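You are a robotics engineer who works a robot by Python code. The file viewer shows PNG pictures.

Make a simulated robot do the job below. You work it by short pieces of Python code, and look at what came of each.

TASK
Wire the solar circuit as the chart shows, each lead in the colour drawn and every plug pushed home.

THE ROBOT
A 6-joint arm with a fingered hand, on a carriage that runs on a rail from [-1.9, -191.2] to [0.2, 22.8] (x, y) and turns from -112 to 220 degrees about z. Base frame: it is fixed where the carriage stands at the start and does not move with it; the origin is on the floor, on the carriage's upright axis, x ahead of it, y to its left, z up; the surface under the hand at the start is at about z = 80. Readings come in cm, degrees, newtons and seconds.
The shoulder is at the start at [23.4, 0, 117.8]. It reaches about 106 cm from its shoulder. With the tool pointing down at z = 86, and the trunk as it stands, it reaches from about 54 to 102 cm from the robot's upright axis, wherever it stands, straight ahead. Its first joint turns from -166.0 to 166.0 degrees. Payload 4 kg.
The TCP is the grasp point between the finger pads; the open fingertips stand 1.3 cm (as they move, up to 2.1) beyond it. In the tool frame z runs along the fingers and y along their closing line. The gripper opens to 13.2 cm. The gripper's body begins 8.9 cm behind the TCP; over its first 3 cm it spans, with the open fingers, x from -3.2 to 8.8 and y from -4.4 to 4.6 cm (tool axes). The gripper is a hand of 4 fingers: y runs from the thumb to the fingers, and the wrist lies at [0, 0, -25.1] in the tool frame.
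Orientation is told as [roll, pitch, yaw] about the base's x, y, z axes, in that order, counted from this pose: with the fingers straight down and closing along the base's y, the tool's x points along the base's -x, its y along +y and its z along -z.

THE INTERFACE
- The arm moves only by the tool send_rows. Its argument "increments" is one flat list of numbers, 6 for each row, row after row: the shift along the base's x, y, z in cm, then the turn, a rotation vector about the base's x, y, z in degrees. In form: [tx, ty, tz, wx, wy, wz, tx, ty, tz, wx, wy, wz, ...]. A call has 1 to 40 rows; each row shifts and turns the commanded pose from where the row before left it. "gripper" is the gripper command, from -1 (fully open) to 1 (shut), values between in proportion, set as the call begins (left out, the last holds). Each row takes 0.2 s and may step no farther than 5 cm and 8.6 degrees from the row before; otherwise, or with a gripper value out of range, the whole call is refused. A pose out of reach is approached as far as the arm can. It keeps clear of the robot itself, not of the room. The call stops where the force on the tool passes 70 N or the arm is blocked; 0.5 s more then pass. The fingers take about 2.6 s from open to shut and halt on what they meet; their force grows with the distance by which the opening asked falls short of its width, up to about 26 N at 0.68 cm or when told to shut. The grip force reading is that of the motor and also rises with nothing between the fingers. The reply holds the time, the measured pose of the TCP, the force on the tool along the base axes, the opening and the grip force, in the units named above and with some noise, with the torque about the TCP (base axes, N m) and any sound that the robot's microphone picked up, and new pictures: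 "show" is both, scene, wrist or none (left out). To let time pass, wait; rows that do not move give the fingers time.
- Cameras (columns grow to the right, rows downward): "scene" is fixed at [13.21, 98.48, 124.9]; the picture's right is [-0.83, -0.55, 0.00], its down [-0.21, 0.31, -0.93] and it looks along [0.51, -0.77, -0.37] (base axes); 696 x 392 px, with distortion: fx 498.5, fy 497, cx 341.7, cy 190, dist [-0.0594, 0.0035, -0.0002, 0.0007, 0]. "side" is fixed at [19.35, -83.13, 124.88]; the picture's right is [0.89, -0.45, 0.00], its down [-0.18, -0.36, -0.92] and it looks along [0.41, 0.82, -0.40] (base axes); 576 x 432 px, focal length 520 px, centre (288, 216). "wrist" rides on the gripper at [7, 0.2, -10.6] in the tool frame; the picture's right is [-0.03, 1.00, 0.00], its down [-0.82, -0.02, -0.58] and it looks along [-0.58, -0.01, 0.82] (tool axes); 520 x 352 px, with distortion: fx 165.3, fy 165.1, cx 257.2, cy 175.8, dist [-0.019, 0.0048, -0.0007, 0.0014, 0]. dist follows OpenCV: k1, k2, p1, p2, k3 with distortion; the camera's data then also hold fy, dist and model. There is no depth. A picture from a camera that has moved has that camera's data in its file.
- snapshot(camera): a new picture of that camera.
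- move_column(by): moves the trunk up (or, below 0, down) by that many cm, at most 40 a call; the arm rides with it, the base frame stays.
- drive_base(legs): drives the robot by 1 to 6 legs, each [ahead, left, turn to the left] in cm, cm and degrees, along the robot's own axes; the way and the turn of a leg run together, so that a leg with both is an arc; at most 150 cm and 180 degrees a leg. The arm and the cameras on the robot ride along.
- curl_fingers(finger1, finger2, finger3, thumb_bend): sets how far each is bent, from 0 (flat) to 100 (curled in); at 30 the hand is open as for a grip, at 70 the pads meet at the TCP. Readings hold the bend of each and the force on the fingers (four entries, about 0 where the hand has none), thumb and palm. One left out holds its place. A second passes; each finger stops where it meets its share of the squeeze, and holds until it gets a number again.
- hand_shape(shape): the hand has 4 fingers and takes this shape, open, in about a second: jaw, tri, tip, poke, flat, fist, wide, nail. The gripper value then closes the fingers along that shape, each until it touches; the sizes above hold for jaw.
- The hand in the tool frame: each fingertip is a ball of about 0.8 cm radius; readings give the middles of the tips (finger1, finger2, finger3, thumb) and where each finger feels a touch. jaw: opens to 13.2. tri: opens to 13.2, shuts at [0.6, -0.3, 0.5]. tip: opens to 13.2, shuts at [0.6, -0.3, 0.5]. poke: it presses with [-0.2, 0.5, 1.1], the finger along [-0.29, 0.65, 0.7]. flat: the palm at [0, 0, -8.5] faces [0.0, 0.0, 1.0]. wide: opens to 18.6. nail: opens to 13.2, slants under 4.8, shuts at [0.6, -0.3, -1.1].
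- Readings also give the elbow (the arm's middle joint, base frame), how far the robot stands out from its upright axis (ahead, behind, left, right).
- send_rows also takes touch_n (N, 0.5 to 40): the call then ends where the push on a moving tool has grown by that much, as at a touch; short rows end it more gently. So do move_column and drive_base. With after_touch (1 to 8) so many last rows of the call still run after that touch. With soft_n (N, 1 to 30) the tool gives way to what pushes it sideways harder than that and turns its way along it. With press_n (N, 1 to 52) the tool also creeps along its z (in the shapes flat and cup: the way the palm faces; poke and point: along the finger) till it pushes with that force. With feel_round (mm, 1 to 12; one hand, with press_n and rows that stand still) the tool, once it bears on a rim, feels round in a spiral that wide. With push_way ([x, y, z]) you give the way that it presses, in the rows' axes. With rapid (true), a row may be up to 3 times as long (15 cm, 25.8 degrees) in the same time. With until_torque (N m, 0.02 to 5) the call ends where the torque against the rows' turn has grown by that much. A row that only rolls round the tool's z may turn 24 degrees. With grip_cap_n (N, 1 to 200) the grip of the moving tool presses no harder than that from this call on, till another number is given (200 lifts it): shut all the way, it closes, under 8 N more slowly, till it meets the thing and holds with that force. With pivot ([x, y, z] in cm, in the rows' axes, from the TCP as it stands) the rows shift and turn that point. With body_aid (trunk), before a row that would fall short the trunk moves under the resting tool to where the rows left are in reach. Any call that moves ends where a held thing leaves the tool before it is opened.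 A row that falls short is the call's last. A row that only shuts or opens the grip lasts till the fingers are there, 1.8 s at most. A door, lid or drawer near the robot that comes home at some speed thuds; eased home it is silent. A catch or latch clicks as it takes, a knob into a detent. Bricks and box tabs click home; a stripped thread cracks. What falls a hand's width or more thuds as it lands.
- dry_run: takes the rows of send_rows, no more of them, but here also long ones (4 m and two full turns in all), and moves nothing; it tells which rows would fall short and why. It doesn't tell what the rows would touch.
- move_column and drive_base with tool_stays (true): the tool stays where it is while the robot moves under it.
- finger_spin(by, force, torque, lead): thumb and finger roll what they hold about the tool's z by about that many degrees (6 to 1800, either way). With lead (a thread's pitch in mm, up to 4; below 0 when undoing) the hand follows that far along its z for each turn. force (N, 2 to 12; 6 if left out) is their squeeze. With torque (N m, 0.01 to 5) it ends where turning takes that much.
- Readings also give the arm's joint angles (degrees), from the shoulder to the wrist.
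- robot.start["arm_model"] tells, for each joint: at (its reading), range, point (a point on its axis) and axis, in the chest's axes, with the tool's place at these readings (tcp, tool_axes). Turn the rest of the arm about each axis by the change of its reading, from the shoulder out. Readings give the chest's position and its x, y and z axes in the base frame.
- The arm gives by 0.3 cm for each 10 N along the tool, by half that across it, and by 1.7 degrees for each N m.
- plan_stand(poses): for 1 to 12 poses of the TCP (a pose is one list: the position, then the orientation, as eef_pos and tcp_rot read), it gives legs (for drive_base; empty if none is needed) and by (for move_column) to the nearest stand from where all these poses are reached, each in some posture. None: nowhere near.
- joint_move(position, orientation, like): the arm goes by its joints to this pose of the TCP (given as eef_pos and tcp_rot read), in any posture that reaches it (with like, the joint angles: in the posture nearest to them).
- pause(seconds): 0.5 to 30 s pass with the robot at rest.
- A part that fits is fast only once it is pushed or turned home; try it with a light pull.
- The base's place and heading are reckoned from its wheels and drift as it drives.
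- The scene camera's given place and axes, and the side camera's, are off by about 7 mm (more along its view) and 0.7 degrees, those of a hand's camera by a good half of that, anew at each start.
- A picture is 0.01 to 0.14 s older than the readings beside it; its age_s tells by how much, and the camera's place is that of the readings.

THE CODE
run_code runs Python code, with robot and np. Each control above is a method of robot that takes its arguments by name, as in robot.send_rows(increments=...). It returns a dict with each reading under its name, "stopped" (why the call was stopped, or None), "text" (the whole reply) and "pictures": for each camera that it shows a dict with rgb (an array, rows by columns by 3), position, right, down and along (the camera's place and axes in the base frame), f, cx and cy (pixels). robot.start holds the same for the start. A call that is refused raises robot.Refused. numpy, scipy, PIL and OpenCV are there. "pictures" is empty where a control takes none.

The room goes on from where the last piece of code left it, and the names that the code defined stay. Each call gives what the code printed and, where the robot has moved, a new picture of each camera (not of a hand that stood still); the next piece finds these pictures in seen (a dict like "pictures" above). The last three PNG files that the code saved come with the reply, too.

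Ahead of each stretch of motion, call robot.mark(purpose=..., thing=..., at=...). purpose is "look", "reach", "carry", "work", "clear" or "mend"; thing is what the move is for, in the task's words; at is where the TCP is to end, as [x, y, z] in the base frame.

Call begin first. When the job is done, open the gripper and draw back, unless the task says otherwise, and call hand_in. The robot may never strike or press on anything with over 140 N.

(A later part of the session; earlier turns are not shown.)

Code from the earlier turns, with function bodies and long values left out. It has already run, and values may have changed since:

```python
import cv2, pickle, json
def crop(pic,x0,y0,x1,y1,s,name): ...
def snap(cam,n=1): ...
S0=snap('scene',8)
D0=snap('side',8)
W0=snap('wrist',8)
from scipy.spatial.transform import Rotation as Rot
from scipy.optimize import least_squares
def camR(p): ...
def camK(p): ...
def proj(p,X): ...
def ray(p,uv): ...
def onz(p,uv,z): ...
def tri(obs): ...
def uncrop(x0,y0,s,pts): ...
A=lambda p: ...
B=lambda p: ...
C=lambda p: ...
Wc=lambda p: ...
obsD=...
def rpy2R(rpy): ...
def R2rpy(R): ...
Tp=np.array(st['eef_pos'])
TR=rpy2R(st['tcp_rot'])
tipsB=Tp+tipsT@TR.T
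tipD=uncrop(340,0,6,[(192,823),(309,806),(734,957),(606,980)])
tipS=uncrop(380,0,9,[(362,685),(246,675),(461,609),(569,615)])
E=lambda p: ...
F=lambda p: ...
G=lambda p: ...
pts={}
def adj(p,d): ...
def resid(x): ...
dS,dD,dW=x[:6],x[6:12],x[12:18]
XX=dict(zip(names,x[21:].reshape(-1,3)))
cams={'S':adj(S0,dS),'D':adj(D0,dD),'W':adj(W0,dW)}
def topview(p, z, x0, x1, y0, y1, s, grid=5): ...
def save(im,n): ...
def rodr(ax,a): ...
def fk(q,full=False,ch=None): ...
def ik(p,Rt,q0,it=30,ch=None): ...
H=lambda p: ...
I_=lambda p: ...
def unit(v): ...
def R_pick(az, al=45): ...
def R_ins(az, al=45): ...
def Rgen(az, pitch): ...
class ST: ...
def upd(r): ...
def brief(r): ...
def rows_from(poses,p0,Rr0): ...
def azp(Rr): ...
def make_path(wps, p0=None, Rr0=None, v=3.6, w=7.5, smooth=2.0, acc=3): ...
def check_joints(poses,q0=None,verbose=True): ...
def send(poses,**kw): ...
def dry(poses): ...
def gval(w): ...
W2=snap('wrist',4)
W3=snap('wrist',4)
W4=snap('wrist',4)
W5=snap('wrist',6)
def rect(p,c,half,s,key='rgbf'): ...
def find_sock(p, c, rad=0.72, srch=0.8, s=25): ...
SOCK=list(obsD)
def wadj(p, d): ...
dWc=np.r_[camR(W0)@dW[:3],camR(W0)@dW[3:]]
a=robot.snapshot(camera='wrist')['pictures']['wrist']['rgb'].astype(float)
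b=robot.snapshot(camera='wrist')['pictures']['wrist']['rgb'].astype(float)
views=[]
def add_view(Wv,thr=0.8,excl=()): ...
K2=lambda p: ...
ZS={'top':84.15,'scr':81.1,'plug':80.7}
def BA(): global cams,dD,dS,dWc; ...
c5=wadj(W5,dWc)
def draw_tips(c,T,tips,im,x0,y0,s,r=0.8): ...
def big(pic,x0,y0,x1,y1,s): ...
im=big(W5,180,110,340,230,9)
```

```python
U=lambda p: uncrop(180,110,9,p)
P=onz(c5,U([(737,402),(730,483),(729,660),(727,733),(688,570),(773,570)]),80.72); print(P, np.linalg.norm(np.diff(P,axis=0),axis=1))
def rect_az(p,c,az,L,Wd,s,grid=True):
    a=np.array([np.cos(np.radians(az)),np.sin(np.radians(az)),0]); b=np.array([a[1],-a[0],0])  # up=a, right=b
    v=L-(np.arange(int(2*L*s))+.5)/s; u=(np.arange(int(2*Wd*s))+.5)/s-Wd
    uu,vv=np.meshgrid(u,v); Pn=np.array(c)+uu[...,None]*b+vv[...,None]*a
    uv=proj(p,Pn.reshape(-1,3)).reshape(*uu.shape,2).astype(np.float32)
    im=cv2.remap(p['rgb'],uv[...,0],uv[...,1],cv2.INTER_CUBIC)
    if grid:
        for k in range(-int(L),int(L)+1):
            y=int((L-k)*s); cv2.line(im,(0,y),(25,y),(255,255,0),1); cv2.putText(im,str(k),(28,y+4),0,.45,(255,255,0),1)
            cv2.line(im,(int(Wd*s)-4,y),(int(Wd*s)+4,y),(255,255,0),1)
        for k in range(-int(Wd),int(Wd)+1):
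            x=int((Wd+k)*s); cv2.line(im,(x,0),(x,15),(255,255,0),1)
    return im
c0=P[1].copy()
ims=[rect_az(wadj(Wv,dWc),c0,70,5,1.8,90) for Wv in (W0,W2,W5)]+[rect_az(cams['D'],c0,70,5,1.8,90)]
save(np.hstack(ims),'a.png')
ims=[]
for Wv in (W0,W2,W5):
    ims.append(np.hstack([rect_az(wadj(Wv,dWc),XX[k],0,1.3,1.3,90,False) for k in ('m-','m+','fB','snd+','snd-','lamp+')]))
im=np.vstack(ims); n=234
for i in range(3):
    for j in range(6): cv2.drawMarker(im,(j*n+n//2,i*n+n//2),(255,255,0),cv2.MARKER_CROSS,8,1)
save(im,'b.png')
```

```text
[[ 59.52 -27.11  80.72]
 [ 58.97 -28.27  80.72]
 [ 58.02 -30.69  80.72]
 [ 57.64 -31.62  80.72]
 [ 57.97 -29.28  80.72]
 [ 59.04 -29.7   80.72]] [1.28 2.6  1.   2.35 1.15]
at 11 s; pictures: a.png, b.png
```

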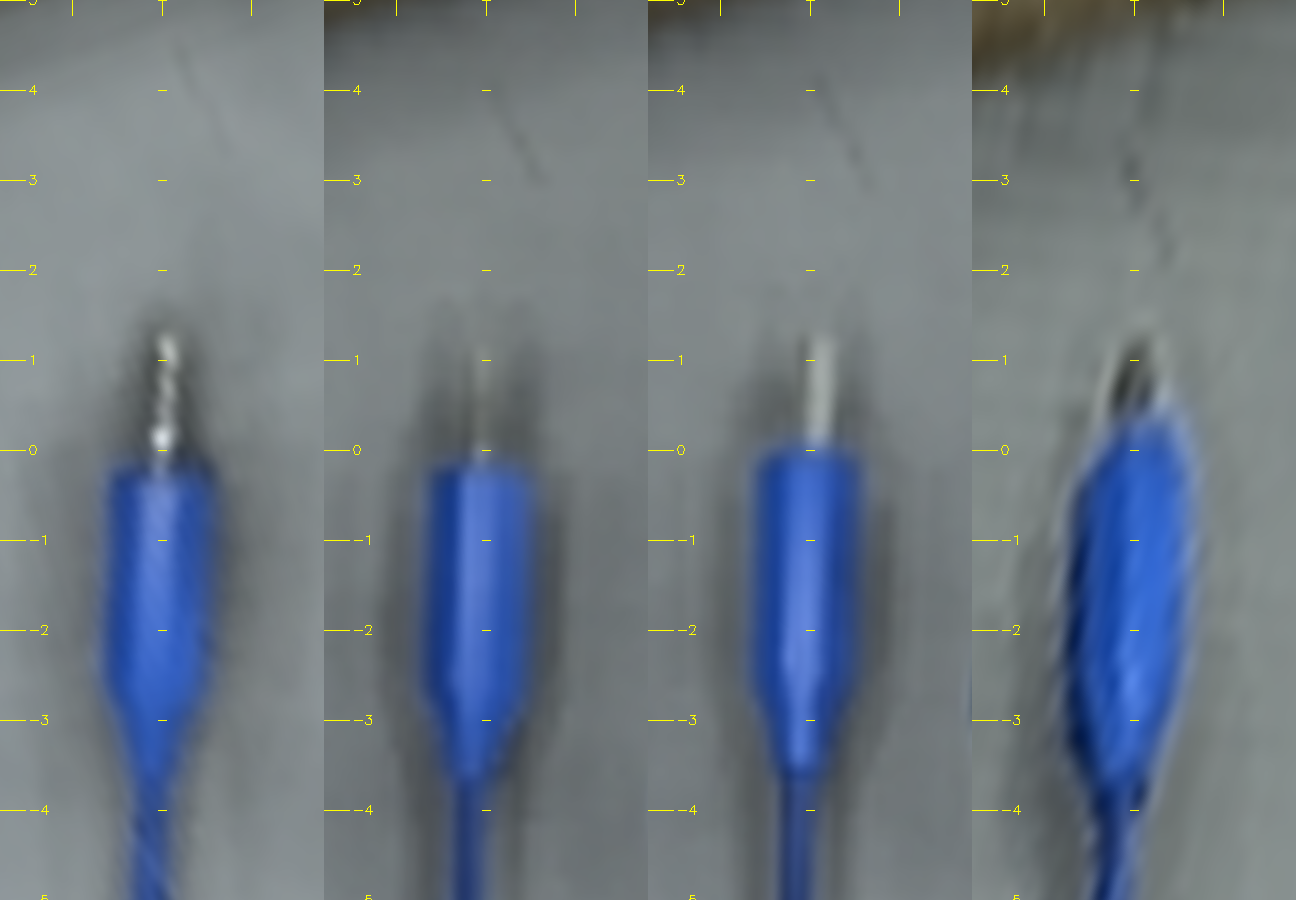

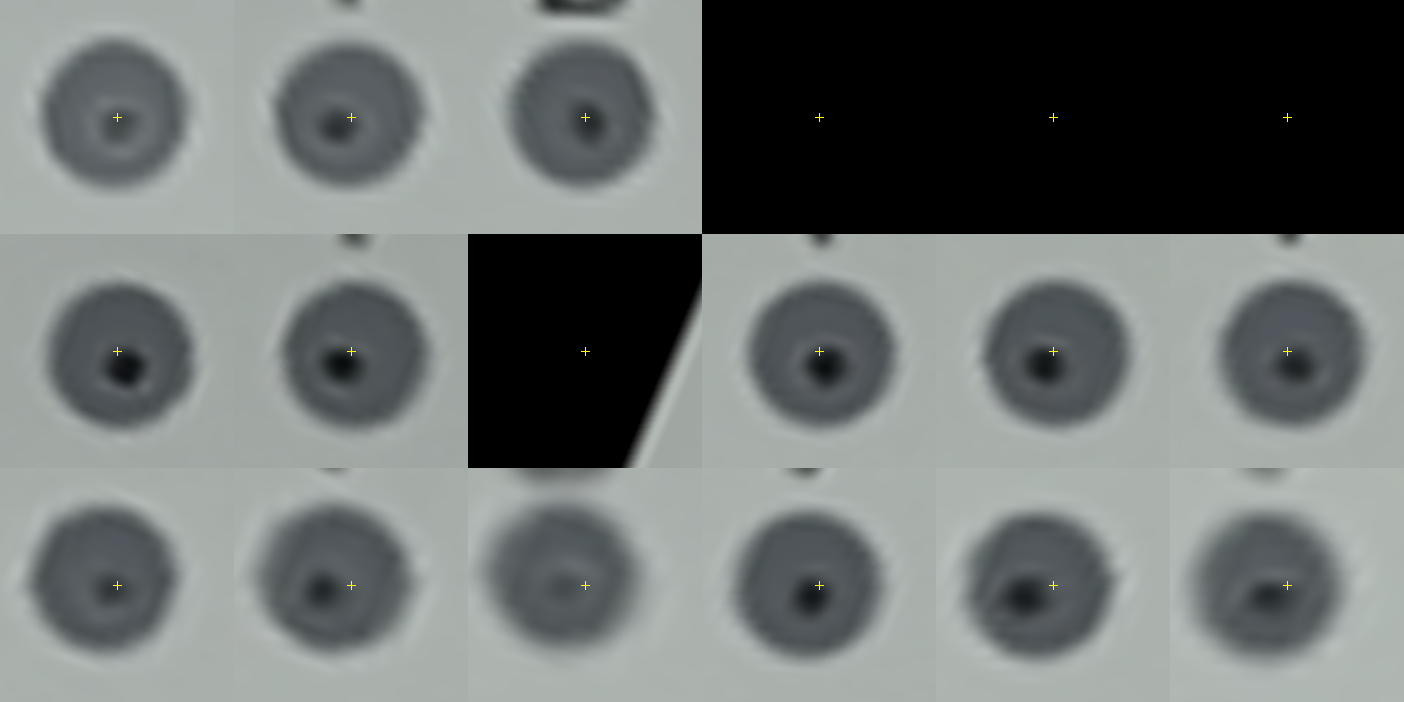

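```python
Gt=np.array([-1.8,0,0.5])
def avec(az): return np.array([np.cos(np.radians(az)),np.sin(np.radians(az)),0])
def poseG(G,Rr): return (np.array(G,float)-Rr@Gt,Rr)
def Gnow(): return ST.p+ST.R@Gt
def look(n=3):
    Wv=snap('wrist',n); Wv['T']=(ST.p.copy(),ST.R.copy()); Wv['tips']=ST.tips.copy(); return Wv
def straight(d,n,**kw):
    d=np.array(d,float); return send([(ST.cp+d*(i+1)/n,ST.cR) for i in range(n)],**kw)
Fp=np.array([58.93,-28.38,80.7]); az=68.5; al=32
G=Fp-2.0*avec(az); G[2]=81.7
Rg=R_pick(az,al)
robot.mark(purpose='reach',thing='first plug of the right blue lead',at=list(poseG(G-[0,0,.7],Rg)[0]))
r=upd(robot.curl_fingers(finger2=64,finger3=64)); print(r['fingertips'])
poses=make_path([poseG(G,Rg)],v=1.5); check_joints(poses)
send(poses)
r=straight([0,0,-1.2],10,touch_n=2.0); print(r['text']); print('G',Gnow())
W6=look(); c6=wadj(W6,dWc)
im=big(W6,180,110,340,230,8); draw_tips(c6,W6['T'],ST.tips,im,180,110,8); save(im,'a.png')
```

```text
[[1.73, 1.9, -1.14], [-1.82, 1.74, 0.43], [-1.8, -1.84, 0.55], [1.77, -2.04, -1.1]]
rows 6 q end [ 61.13  66.46  94.52  43.67  71.06 -74.6 ] margin [101.    51.54  52.48 120.33  38.6   97.4 ] max step [0.45 1.14 0.44 1.01 1.37 0.82]
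t 13.5 stop None pos [58.5, -29.57, 83.62] rot [-0.3, 58.0, -111.6] F [0.4, 1.2, -0.3] w 2.43 g 0.1 ff [0.1, 0.1, 0.1, 0.0, 0.0, 0.1] q [61.1, 66.4, 0.0, 94.6, 43.5, 71.2, -74.5]
   err [0.11 0.18 0.13] [0.06 0.15 0.15]
t 15.9 stop stopped in row 9: the force on the tool changed by as much as was asked; the commanded pose now lies on the row's line, as far along as the tool got pos [58.51, -29.75, 82.7] rot [-0.3, 57.9, -111.6] F [0.9, -1.1, 1.4] w 2.4 g 1.1 ff [0.1, 0.7, 1.1, 0.0, 0.1, 0.0] q [61.1, 67.4, 0.0, 93.7, 43.5, 70.9, -74.6]
   err [ 0.12 -0.    0.41] [-0.03  0.18  0.15]
time: 15.9
eef_pos: [58.51, -29.75, 82.7]
tcp_rot: [-0.3, 57.9, -111.6]
contact_force: [0.9, -1.1, 1.4]
torque: [0.03, 0.0, -0.01]
width: 2.4
grip_force: 1.1
shape: fingers
bend: [69.0, 64.0, 64.0, 46.0]
finger forces: [0.1, 0.7, 1.1, 0.0, 0.1, 0.0]
fingertips: [[1.73, 1.9, -1.14], [-1.79, 1.7, 0.66], [-1.77, -1.7, 0.55], [1.77, -2.04, -1.1]]
touch: [-, [-2.28, 1.69, 1.47], [-2.28, -1.7, 1.47], -]
joint angles: [61.1, 67.4, 0.0, 93.7, 43.5, 70.9, -74.6]
elbow: [42.71, -35.71, 130.44]
joints allow a turn about the tool's z of: [240.0, -90.0]
trunk travel left (down, up): [-49.3, 13.5]
robot x, y, heading: [-0.08, 0.04, -0.1]
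stands out: [64.2, 30.0, 45.9, 214.3]
chest position: [23.29, -0.09, 117.78]
chest axes: [[1.0, 0.0, 0.0], [0.0, 1.0, 0.0], [0.0, 0.0, 1.0]]
stopped in row 9: the force on the tool changed by as much as was asked; the commanded pose now lies on the row's line, as far along as the tool got
G [ 58.31 -30.24  80.91]
at 16 s; pictures: scene, wrist, side, a.png
```

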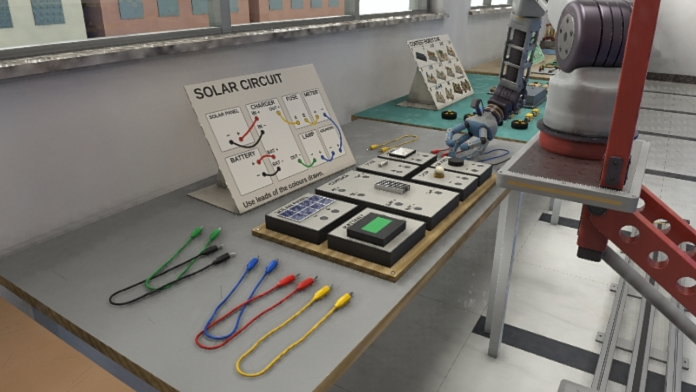

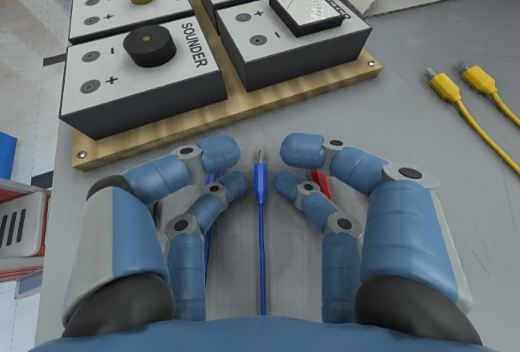

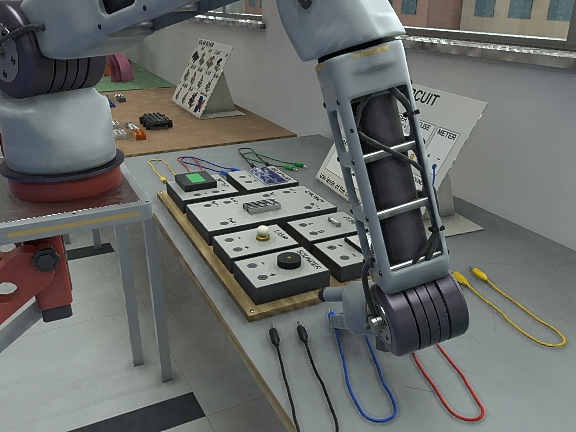

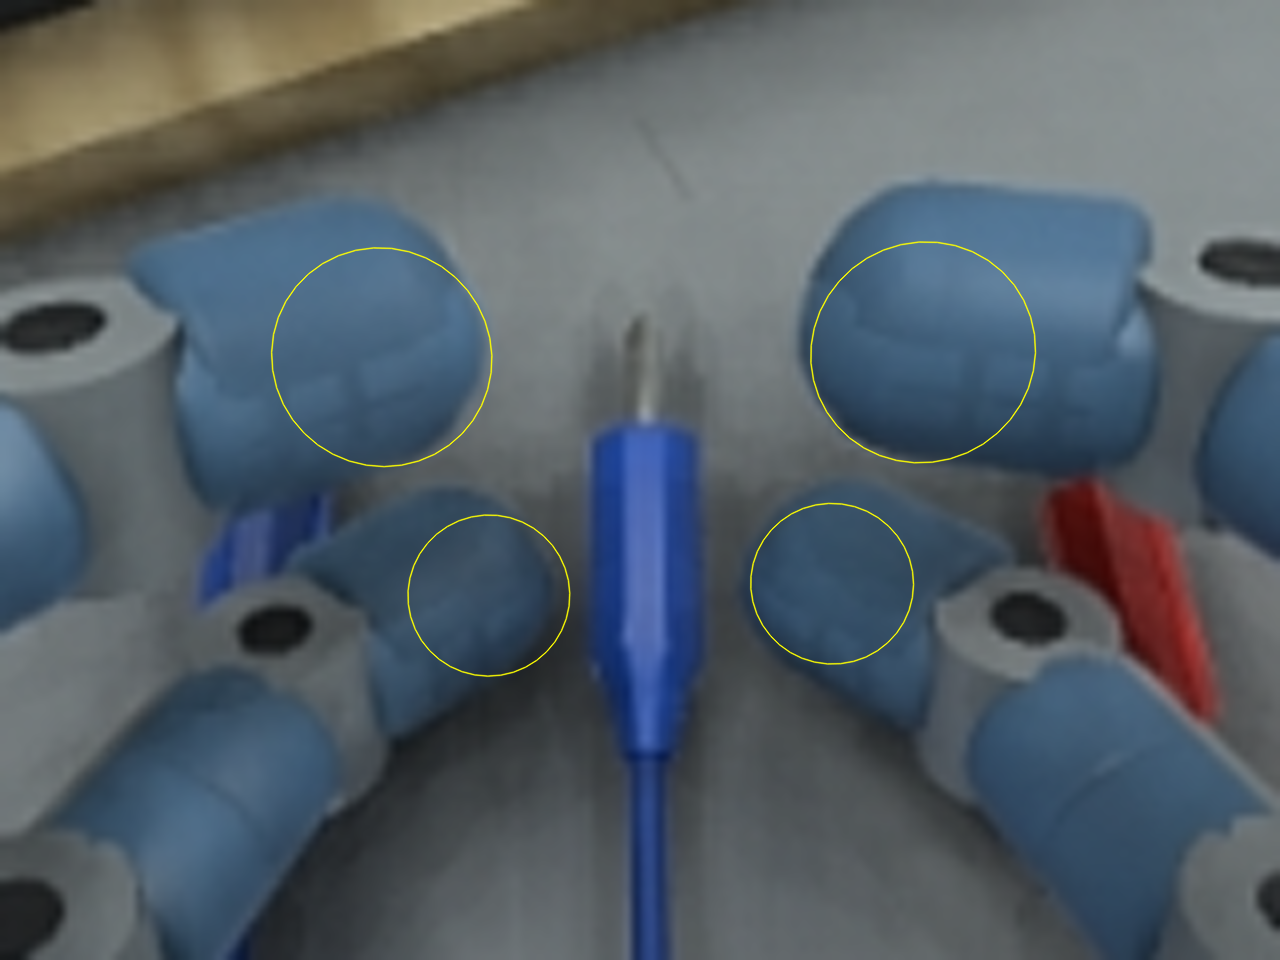

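```python
r=upd(robot.curl_fingers(finger2=70,finger3=70)); print(r['text'])
W7=look(); c7=wadj(W7,dWc)
im=big(W7,180,110,340,230,8); draw_tips(c7,W7['T'],ST.tips,im,180,110,8); save(im,'a.png')
```

```text
time: 17.2
eef_pos: [58.41, -29.76, 82.86]
tcp_rot: [-0.3, 58.1, -111.6]
contact_force: [-2.2, -0.1, 4.4]
mean force: [-0.89, -0.18, 3.49]
torque: [-0.02, 0.0, 0.04]
width: 2.39
grip_force: 7.0
shape: fingers
bend: [69.0, 66.0, 69.0, 46.0]
finger forces: [0.0, 9.2, 5.2, 0.1, 0.0, 0.0]
fingertips: [[1.73, 1.9, -1.14], [-1.84, 1.36, 0.68], [-1.78, -0.9, 0.54], [1.77, -2.04, -1.1]]
touch: [-, [-2.04, 1.14, 1.12], [-1.87, -0.27, 0.81], -]
joint angles: [61.2, 67.4, 0.0, 93.8, 43.5, 71.0, -74.6]
elbow: [42.71, -35.71, 130.44]
trunk travel left (down, up): [-49.3, 13.5]
robot x, y, heading: [-0.08, 0.04, -0.1]
stands out: [64.2, 30.0, 45.9, 214.3]
chest position: [23.28, -0.08, 117.79]
chest axes: [[1.0, 0.0, 0.0001], [0.0, 1.0, -0.0001], [-0.0001, 0.0001, 1.0]]
at 17 s; pictures: scene, wrist, side, a.png
```

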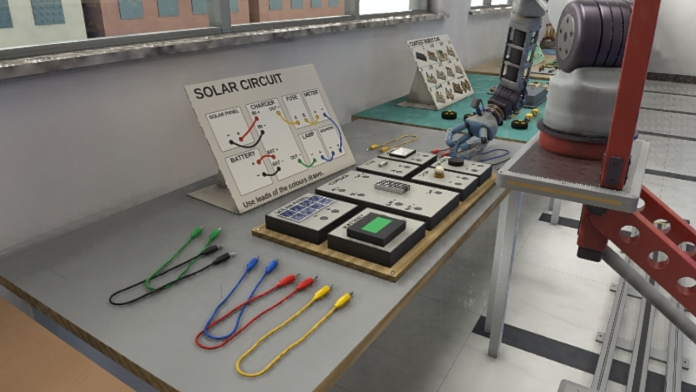

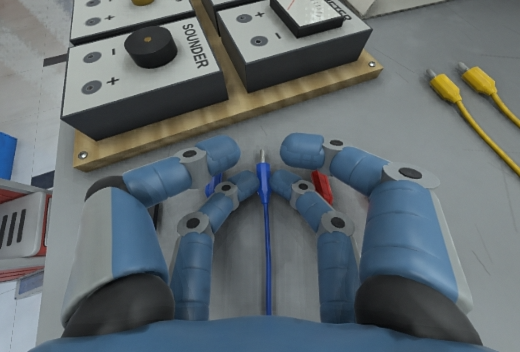

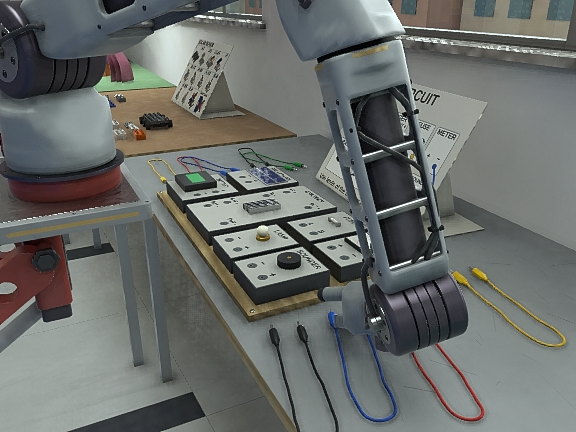

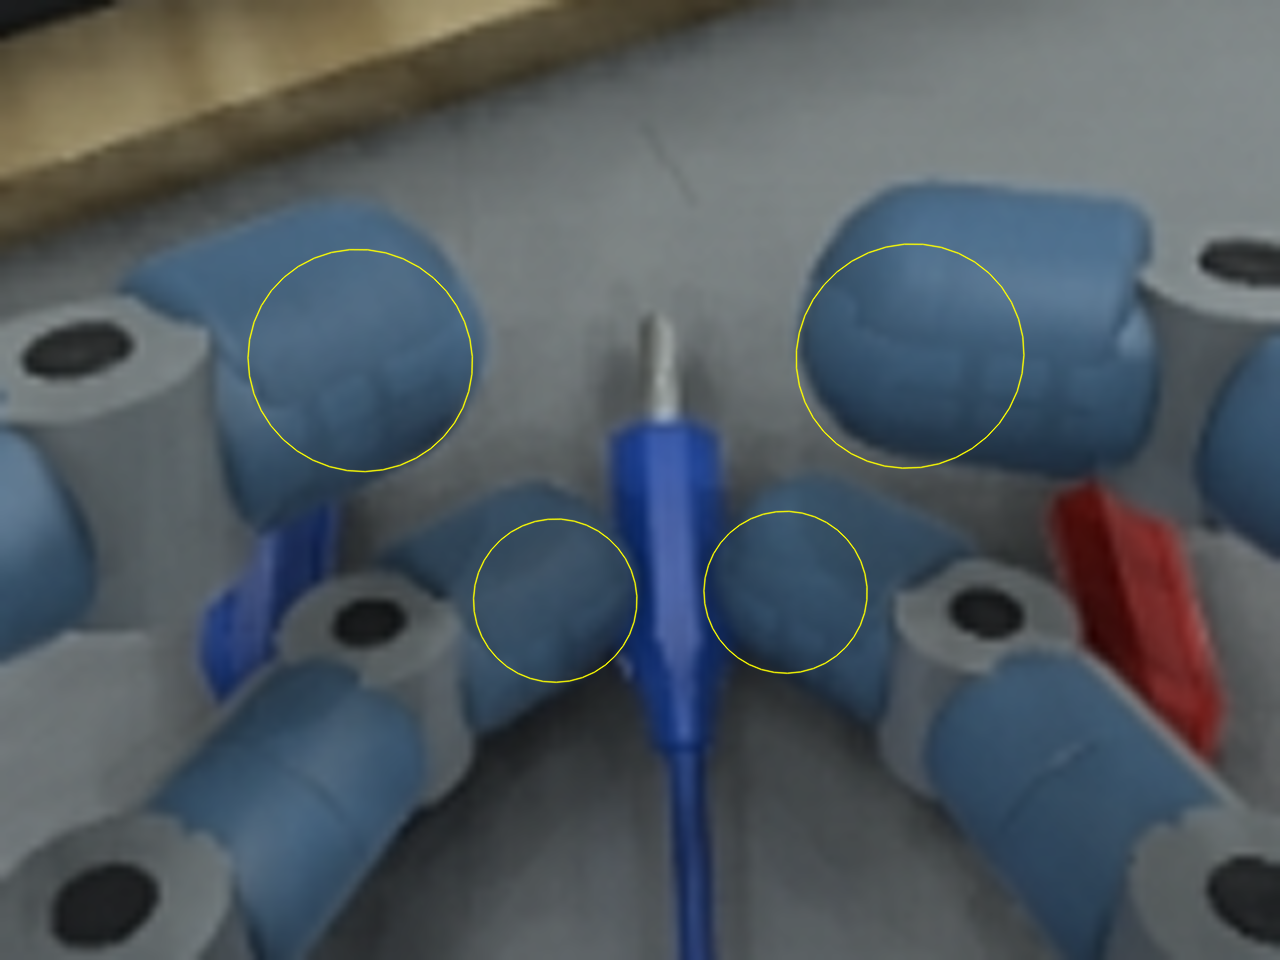

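```python
robot.mark(purpose='carry',thing='first plug of the right blue lead',at=list(ST.cp+[0,0,2.5]))
r=send([(ST.cp+np.array([0,0,d]),ST.cR) for d in (0.2,0.6,1.3,2.0,2.5)]); print(r['text'])
W8=look(); c8=wadj(W8,dWc)
im=big(W8,180,110,340,230,8); draw_tips(c8,W8['T'],ST.tips,im,180,110,8); save(im,'a.png')
```

```text
t 18.8 stop stopped in row 5: the held thing left the tool; the commanded pose is now the measured one pos [58.44, -29.6, 84.35] rot [-0.2, 58.1, -111.6] F [0.2, 0.4, -0.4] w 2.39 g 0.1 ff [0.1, 0.1, 0.0, 0.0, 0.0, 0.0] q [61.2, 65.4, 0.0, 95.1, 43.3, 71.4, -74.2]
   err [-0.07  0.15 -0.85] [ 0.17 -0.12 -0.08]
time: 18.8
eef_pos: [58.44, -29.6, 84.35]
tcp_rot: [-0.2, 58.1, -111.6]
contact_force: [0.2, 0.4, -0.4]
torque: [-0.01, 0.02, -0.01]
width: 2.39
grip_force: 0.1
shape: fingers
bend: [69.0, 69.0, 70.0, 46.0]
finger forces: [0.1, 0.1, 0.0, 0.0, 0.0, 0.0]
fingertips: [[1.73, 1.9, -1.14], [-1.79, 1.0, 0.74], [-1.78, -0.82, 0.49], [1.77, -2.04, -1.1]]
joint angles: [61.2, 65.4, 0.0, 95.1, 43.3, 71.4, -74.2]
elbow: [42.63, -35.01, 131.94]
joints allow a turn about the tool's z of: [240.0, -90.0]
trunk travel left (down, up): [-49.3, 13.5]
robot x, y, heading: [-0.08, 0.04, -0.1]
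stands out: [64.1, 30.0, 45.9, 214.3]
chest position: [23.29, -0.09, 117.78]
chest axes: [[1.0, 0.0, 0.0], [0.0, 1.0, 0.0], [0.0, 0.0, 1.0]]
stopped in row 5: the held thing left the tool; the commanded pose is now the measured one
at 19 s; pictures: scene, wrist, side, a.png
```

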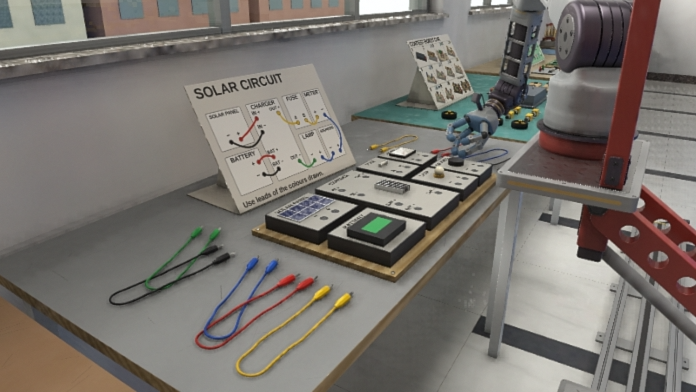

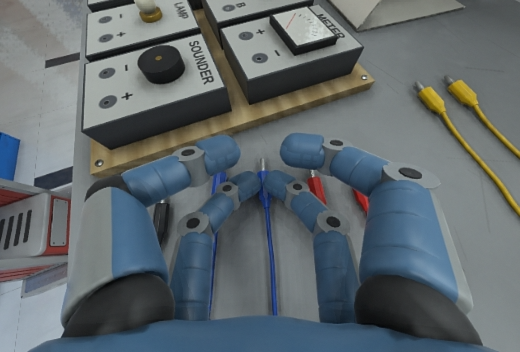

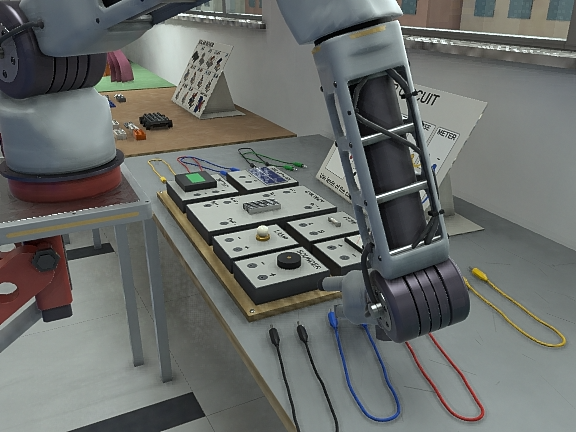

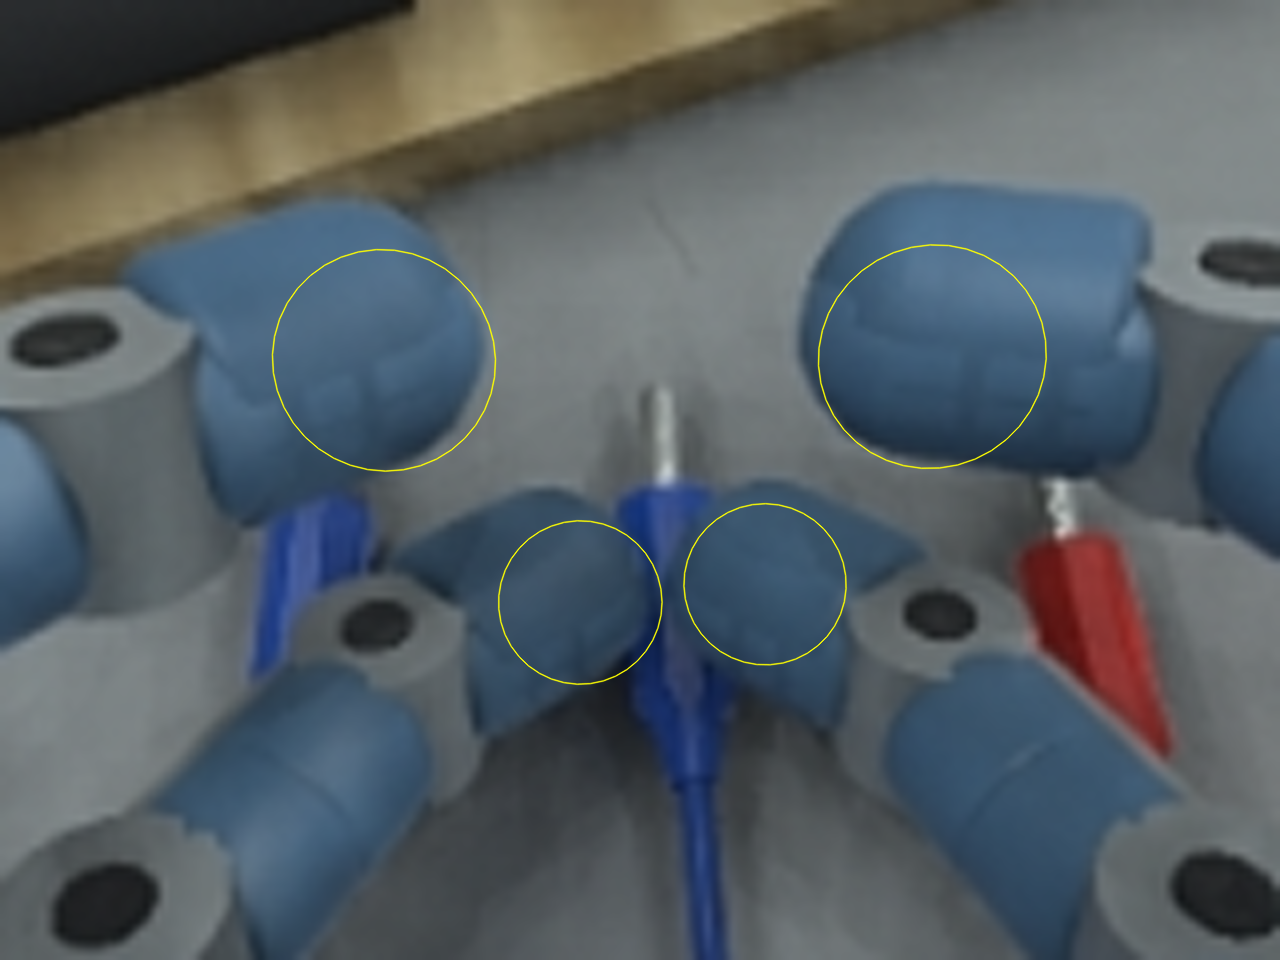

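```python
# dark box on the hand's far side, in the tool frame
def in_tool(cam,T):
    p,Rr=T; q=dict(cam); q['position']=Rr.T@(cam['position']-p); q['right'],q['down'],q['along']=camR(cam)@Rr; return q
print(tri([(in_tool(cams['S'],W0['T']),uncrop(380,0,9,(285,265))),(in_tool(cams['D'],W4['T']),uncrop(290,200,6,(650,690)))]))
print(tri([(in_tool(cams['S'],W0['T']),uncrop(380,0,9,(265,165))),(in_tool(cams['D'],W4['T']),uncrop(290,200,6,(650,745)))]))
V=lambda p: uncrop(180,110,8,p)
P=onz(c8,V([(661,385),(667,488),(690,780)]),80.57); print(P, np.degrees(np.arctan2(*(P[0]-P[2])[[1,0]])))
save(np.hstack([rect_az(c,P[1],71,5,2.5,90) for c in (c6,c7,c8)]),'a.png')
crop(W6,240,140,285,215,16,'b.png')
```

```text
(array([ -4.36,   0.5 , -10.26]), [array([0.41, 0.08]), array([0.51, 0.85])])
(array([ -5.36,  -0.37, -12.98]), [array([1.01, 0.2 ]), array([1.34, 2.2 ])])
[[ 59.57 -26.86  80.57]
 [ 59.1  -28.16  80.57]
 [ 57.99 -31.44  80.57]] 71.04675229886159
at 19 s; pictures: a.png, b.png
```

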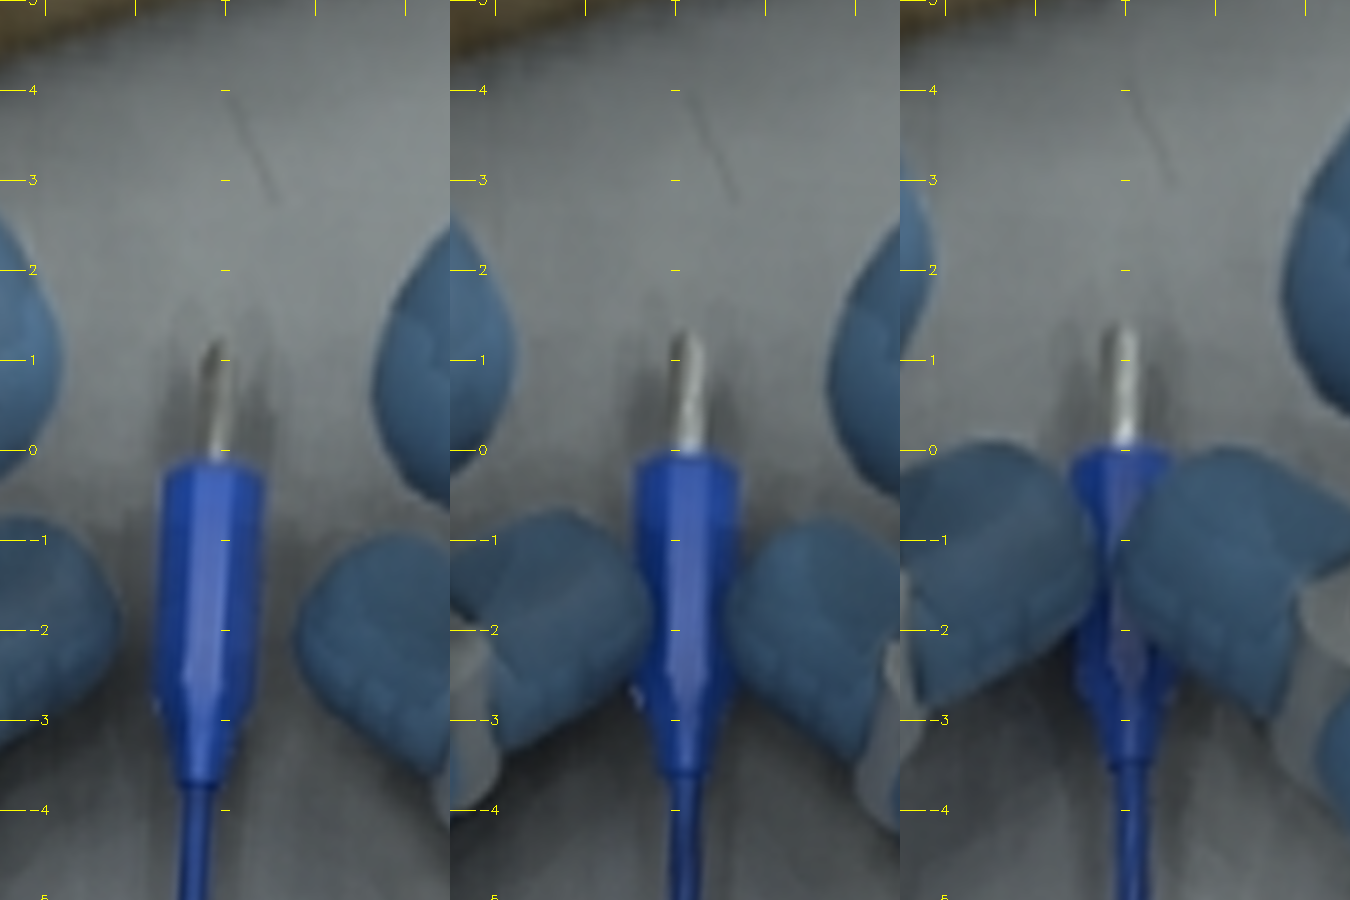

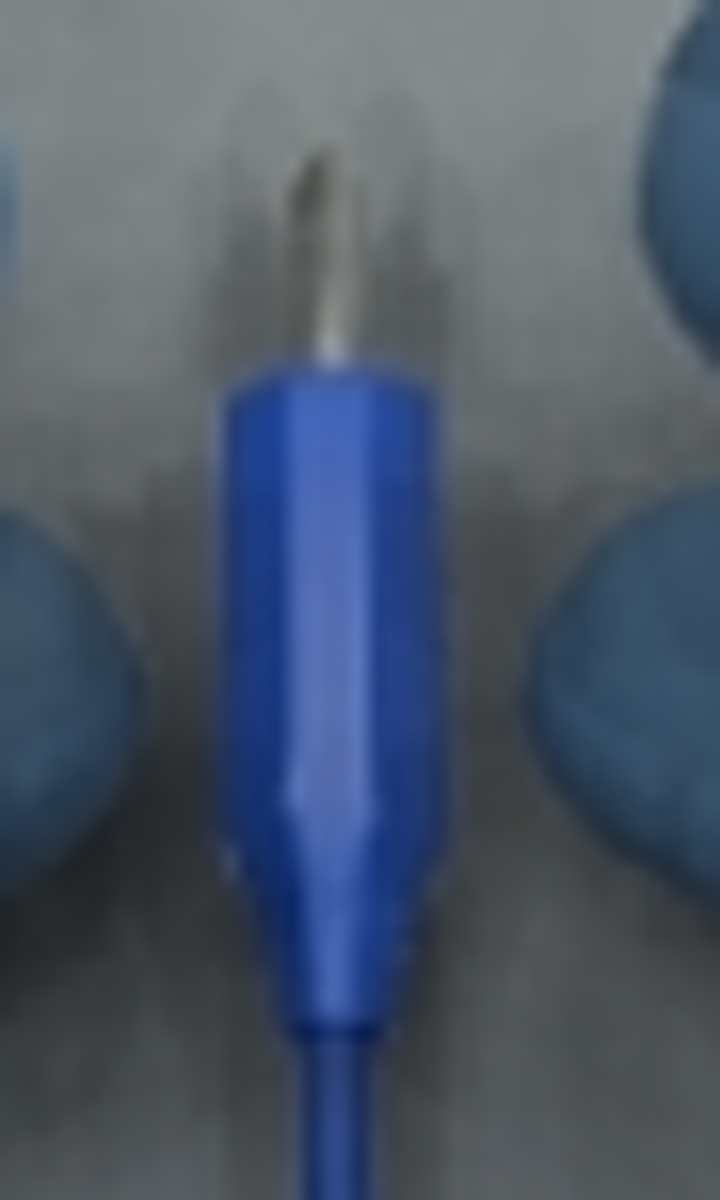

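```python
Fp=np.array([59.08,-28.25,80.55]); az=71; al=20
G=Fp-1.8*avec(az); G[2]=81.3
Rg=R_pick(az,al)
robot.mark(purpose='mend',thing='first plug of the right blue lead',at=list(poseG(G-[0,0,.5],Rg)[0]))
r=upd(robot.curl_fingers(finger2=64,finger3=64)); print(r['fingertips'],r['bend'])
poses=make_path([poseG(G,Rg)],v=1.0,w=3); check_joints(poses)
send(poses)
r=straight([0,0,-1.0],8,touch_n=4.0); print(r['text']); print('G',Gnow())
W9=look(); c9=wadj(W9,dWc)
im=big(W9,180,110,340,230,8); draw_tips(c9,W9['T'],ST.tips,im,180,110,8); save(im,'a.png')
```

```text
[[1.73, 1.9, -1.14], [-1.84, 1.79, 0.53], [-1.83, -1.79, 0.46], [1.77, -2.04, -1.1]] [69.0, 64.0, 64.0, 46.0]
rows 7 q end [ 62.1   74.13  85.19  43.56  84.65 -74.99] margin [101.9   43.87  51.9  120.4   30.35  97.01] max step [0.26 1.76 2.05 0.3  2.66 0.18]
t 21.5 stop None pos [58.48, -29.91, 83.33] rot [-0.6, 69.8, -109.6] F [0.3, 0.5, -0.3] w 2.39 g 0.0 ff [0.0, 0.1, 0.0, 0.0, 0.1, 0.1] q [62.3, 74.1, 0.0, 85.2, 43.3, 84.7, -74.7]
   err [-0.06 -0.1   0.17] [-0.12  0.26 -0.04]
t 23.3 stop stopped in row 7: the force on the tool changed by as much as was asked; the commanded pose now lies on the row's line, as far along as the tool got pos [58.52, -29.96, 82.72] rot [-0.7, 69.8, -109.6] F [-1.7, 0.6, 1.2] w 2.4 g 0.6 ff [0.1, 1.1, 0.0, 0.1, 0.0, 0.0] q [62.3, 74.7, 0.0, 84.6, 43.3, 84.6, -74.8]
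   err [-0.02 -0.15  0.56] [-0.11  0.29  0.06]
time: 23.3
eef_pos: [58.52, -29.96, 82.72]
tcp_rot: [-0.7, 69.8, -109.6]
contact_force: [-1.7, 0.6, 1.2]
torque: [-0.01, 0.01, -0.03]
width: 2.4
grip_force: 0.6
shape: fingers
bend: [69.0, 64.0, 65.0, 46.0]
finger forces: [0.1, 1.1, 0.0, 0.1, 0.0, 0.0]
fingertips: [[1.73, 1.9, -1.14], [-1.85, 1.79, 0.55], [-1.73, -1.82, 0.47], [1.77, -2.04, -1.1]]
touch: [-, [-2.44, 1.71, 1.33], -, -]
joint angles: [62.3, 74.7, 0.0, 84.6, 43.3, 84.6, -74.8]
elbow: [42.78, -37.45, 125.25]
joints allow a turn about the tool's z of: [240.0, -90.0]
trunk travel left (down, up): [-49.3, 13.5]
robot x, y, heading: [-0.08, 0.04, -0.1]
stands out: [64.1, 30.0, 45.9, 214.3]
chest position: [23.29, -0.09, 117.78]
chest axes: [[1.0, 0.0, 0.0], [0.0, 1.0, 0.0], [0.0, 0.0, 1.0]]
stopped in row 7: the force on the tool changed by as much as was asked; the commanded pose now lies on the row's line, as far along as the tool got
G [ 58.46 -30.1   80.86]
at 23 s; pictures: scene, wrist, side, a.png
```

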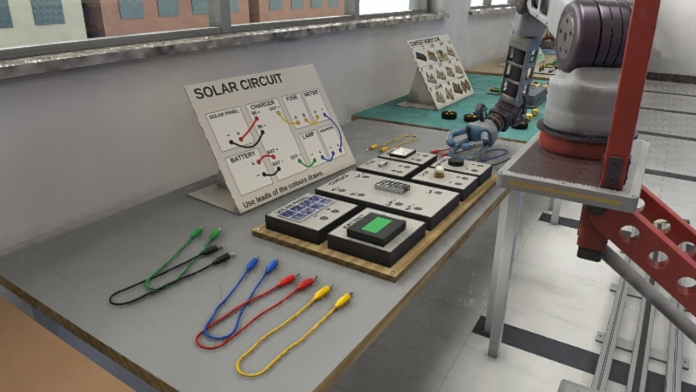

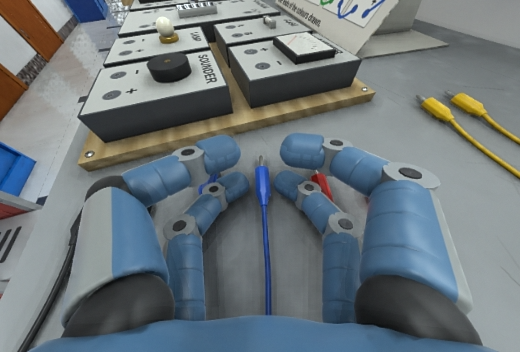

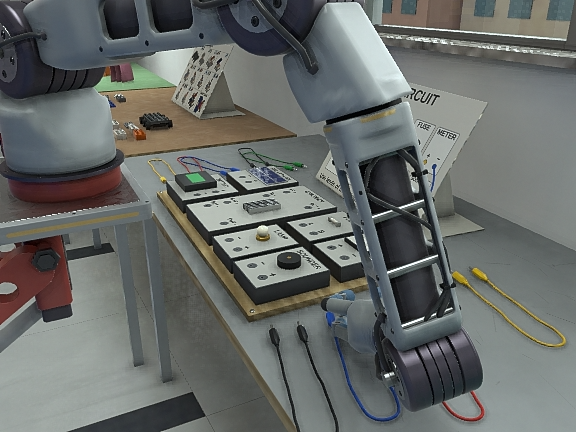

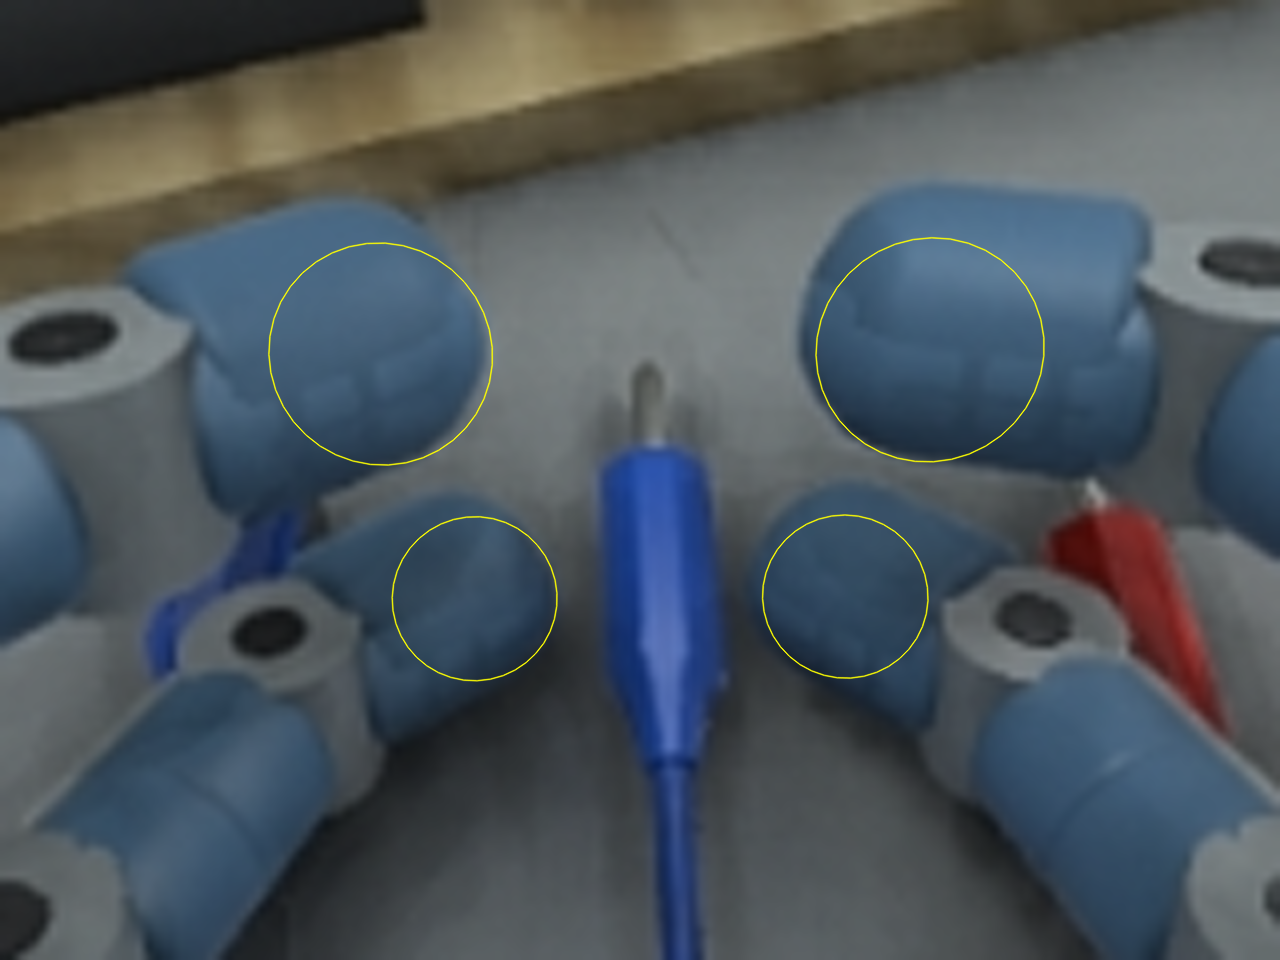

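```python
r=send([(ST.cp+np.array([0,0,-0.15]),ST.cR)]*3); print(r.get('mean force'),r.get('touch'),'G',Gnow())
r=upd(robot.curl_fingers(finger2=75,finger3=75)); print(r['text']); print('G',Gnow())
W10=look(); c10=wadj(W10,dWc)
im=big(W10,180,110,340,230,8); draw_tips(c10,W10['T'],ST.tips,im,180,110,8); save(im,'a.png')
```

```text
t 24.5 stop None pos [58.41, -29.97, 82.65] rot [-0.7, 69.9, -109.6] F [-0.2, -1.1, 7.3] w 2.44 g 3.1 ff [0.0, 3.9, 2.7, 0.1, 0.0, 0.0] q [62.3, 74.8, 0.0, 84.4, 43.3, 84.7, -74.8]
   err [-0.11 -0.01  0.08] [ 0.09 -0.03  0.  ]
[-0.22, 0.07, 6.21] [None, [-2.25, 1.61, 1.4], [-2.35, -1.74, 1.34], None] G [ 58.35 -30.11  80.79]
time: 25.6
eef_pos: [58.53, -29.86, 82.54]
tcp_rot: [-0.4, 69.9, -109.5]
contact_force: [0.6, 0.1, 3.4]
mean force: [0.64, -0.69, 4.58]
torque: [-0.03, -0.05, -0.01]
width: 2.45
grip_force: 5.6
shape: fingers
bend: [69.0, 68.0, 69.0, 51.0]
finger forces: [0.1, 6.6, 4.5, 0.1, 0.1, 0.0]
fingertips: [[1.73, 1.9, -1.14], [-1.83, 1.33, 0.4], [-1.69, -1.12, 0.42], [1.77, -2.04, -1.1]]
touch: [-, [-2.11, 0.96, 0.66], [-1.86, -0.6, 0.52], -]
joint angles: [62.3, 74.8, 0.0, 84.6, 43.4, 84.5, -74.9]
elbow: [43.07, -37.53, 125.02]
trunk travel left (down, up): [-49.3, 13.5]
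robot x, y, heading: [-0.08, 0.04, -0.1]
stands out: [64.1, 30.0, 45.9, 214.3]
chest position: [23.28, -0.09, 117.79]
chest axes: [[1.0, 0.0, 0.0001], [0.0, 1.0, 0.0], [-0.0001, 0.0, 1.0]]
G [ 58.48 -30.    80.68]
at 26 s; pictures: scene, wrist, side, a.png
```

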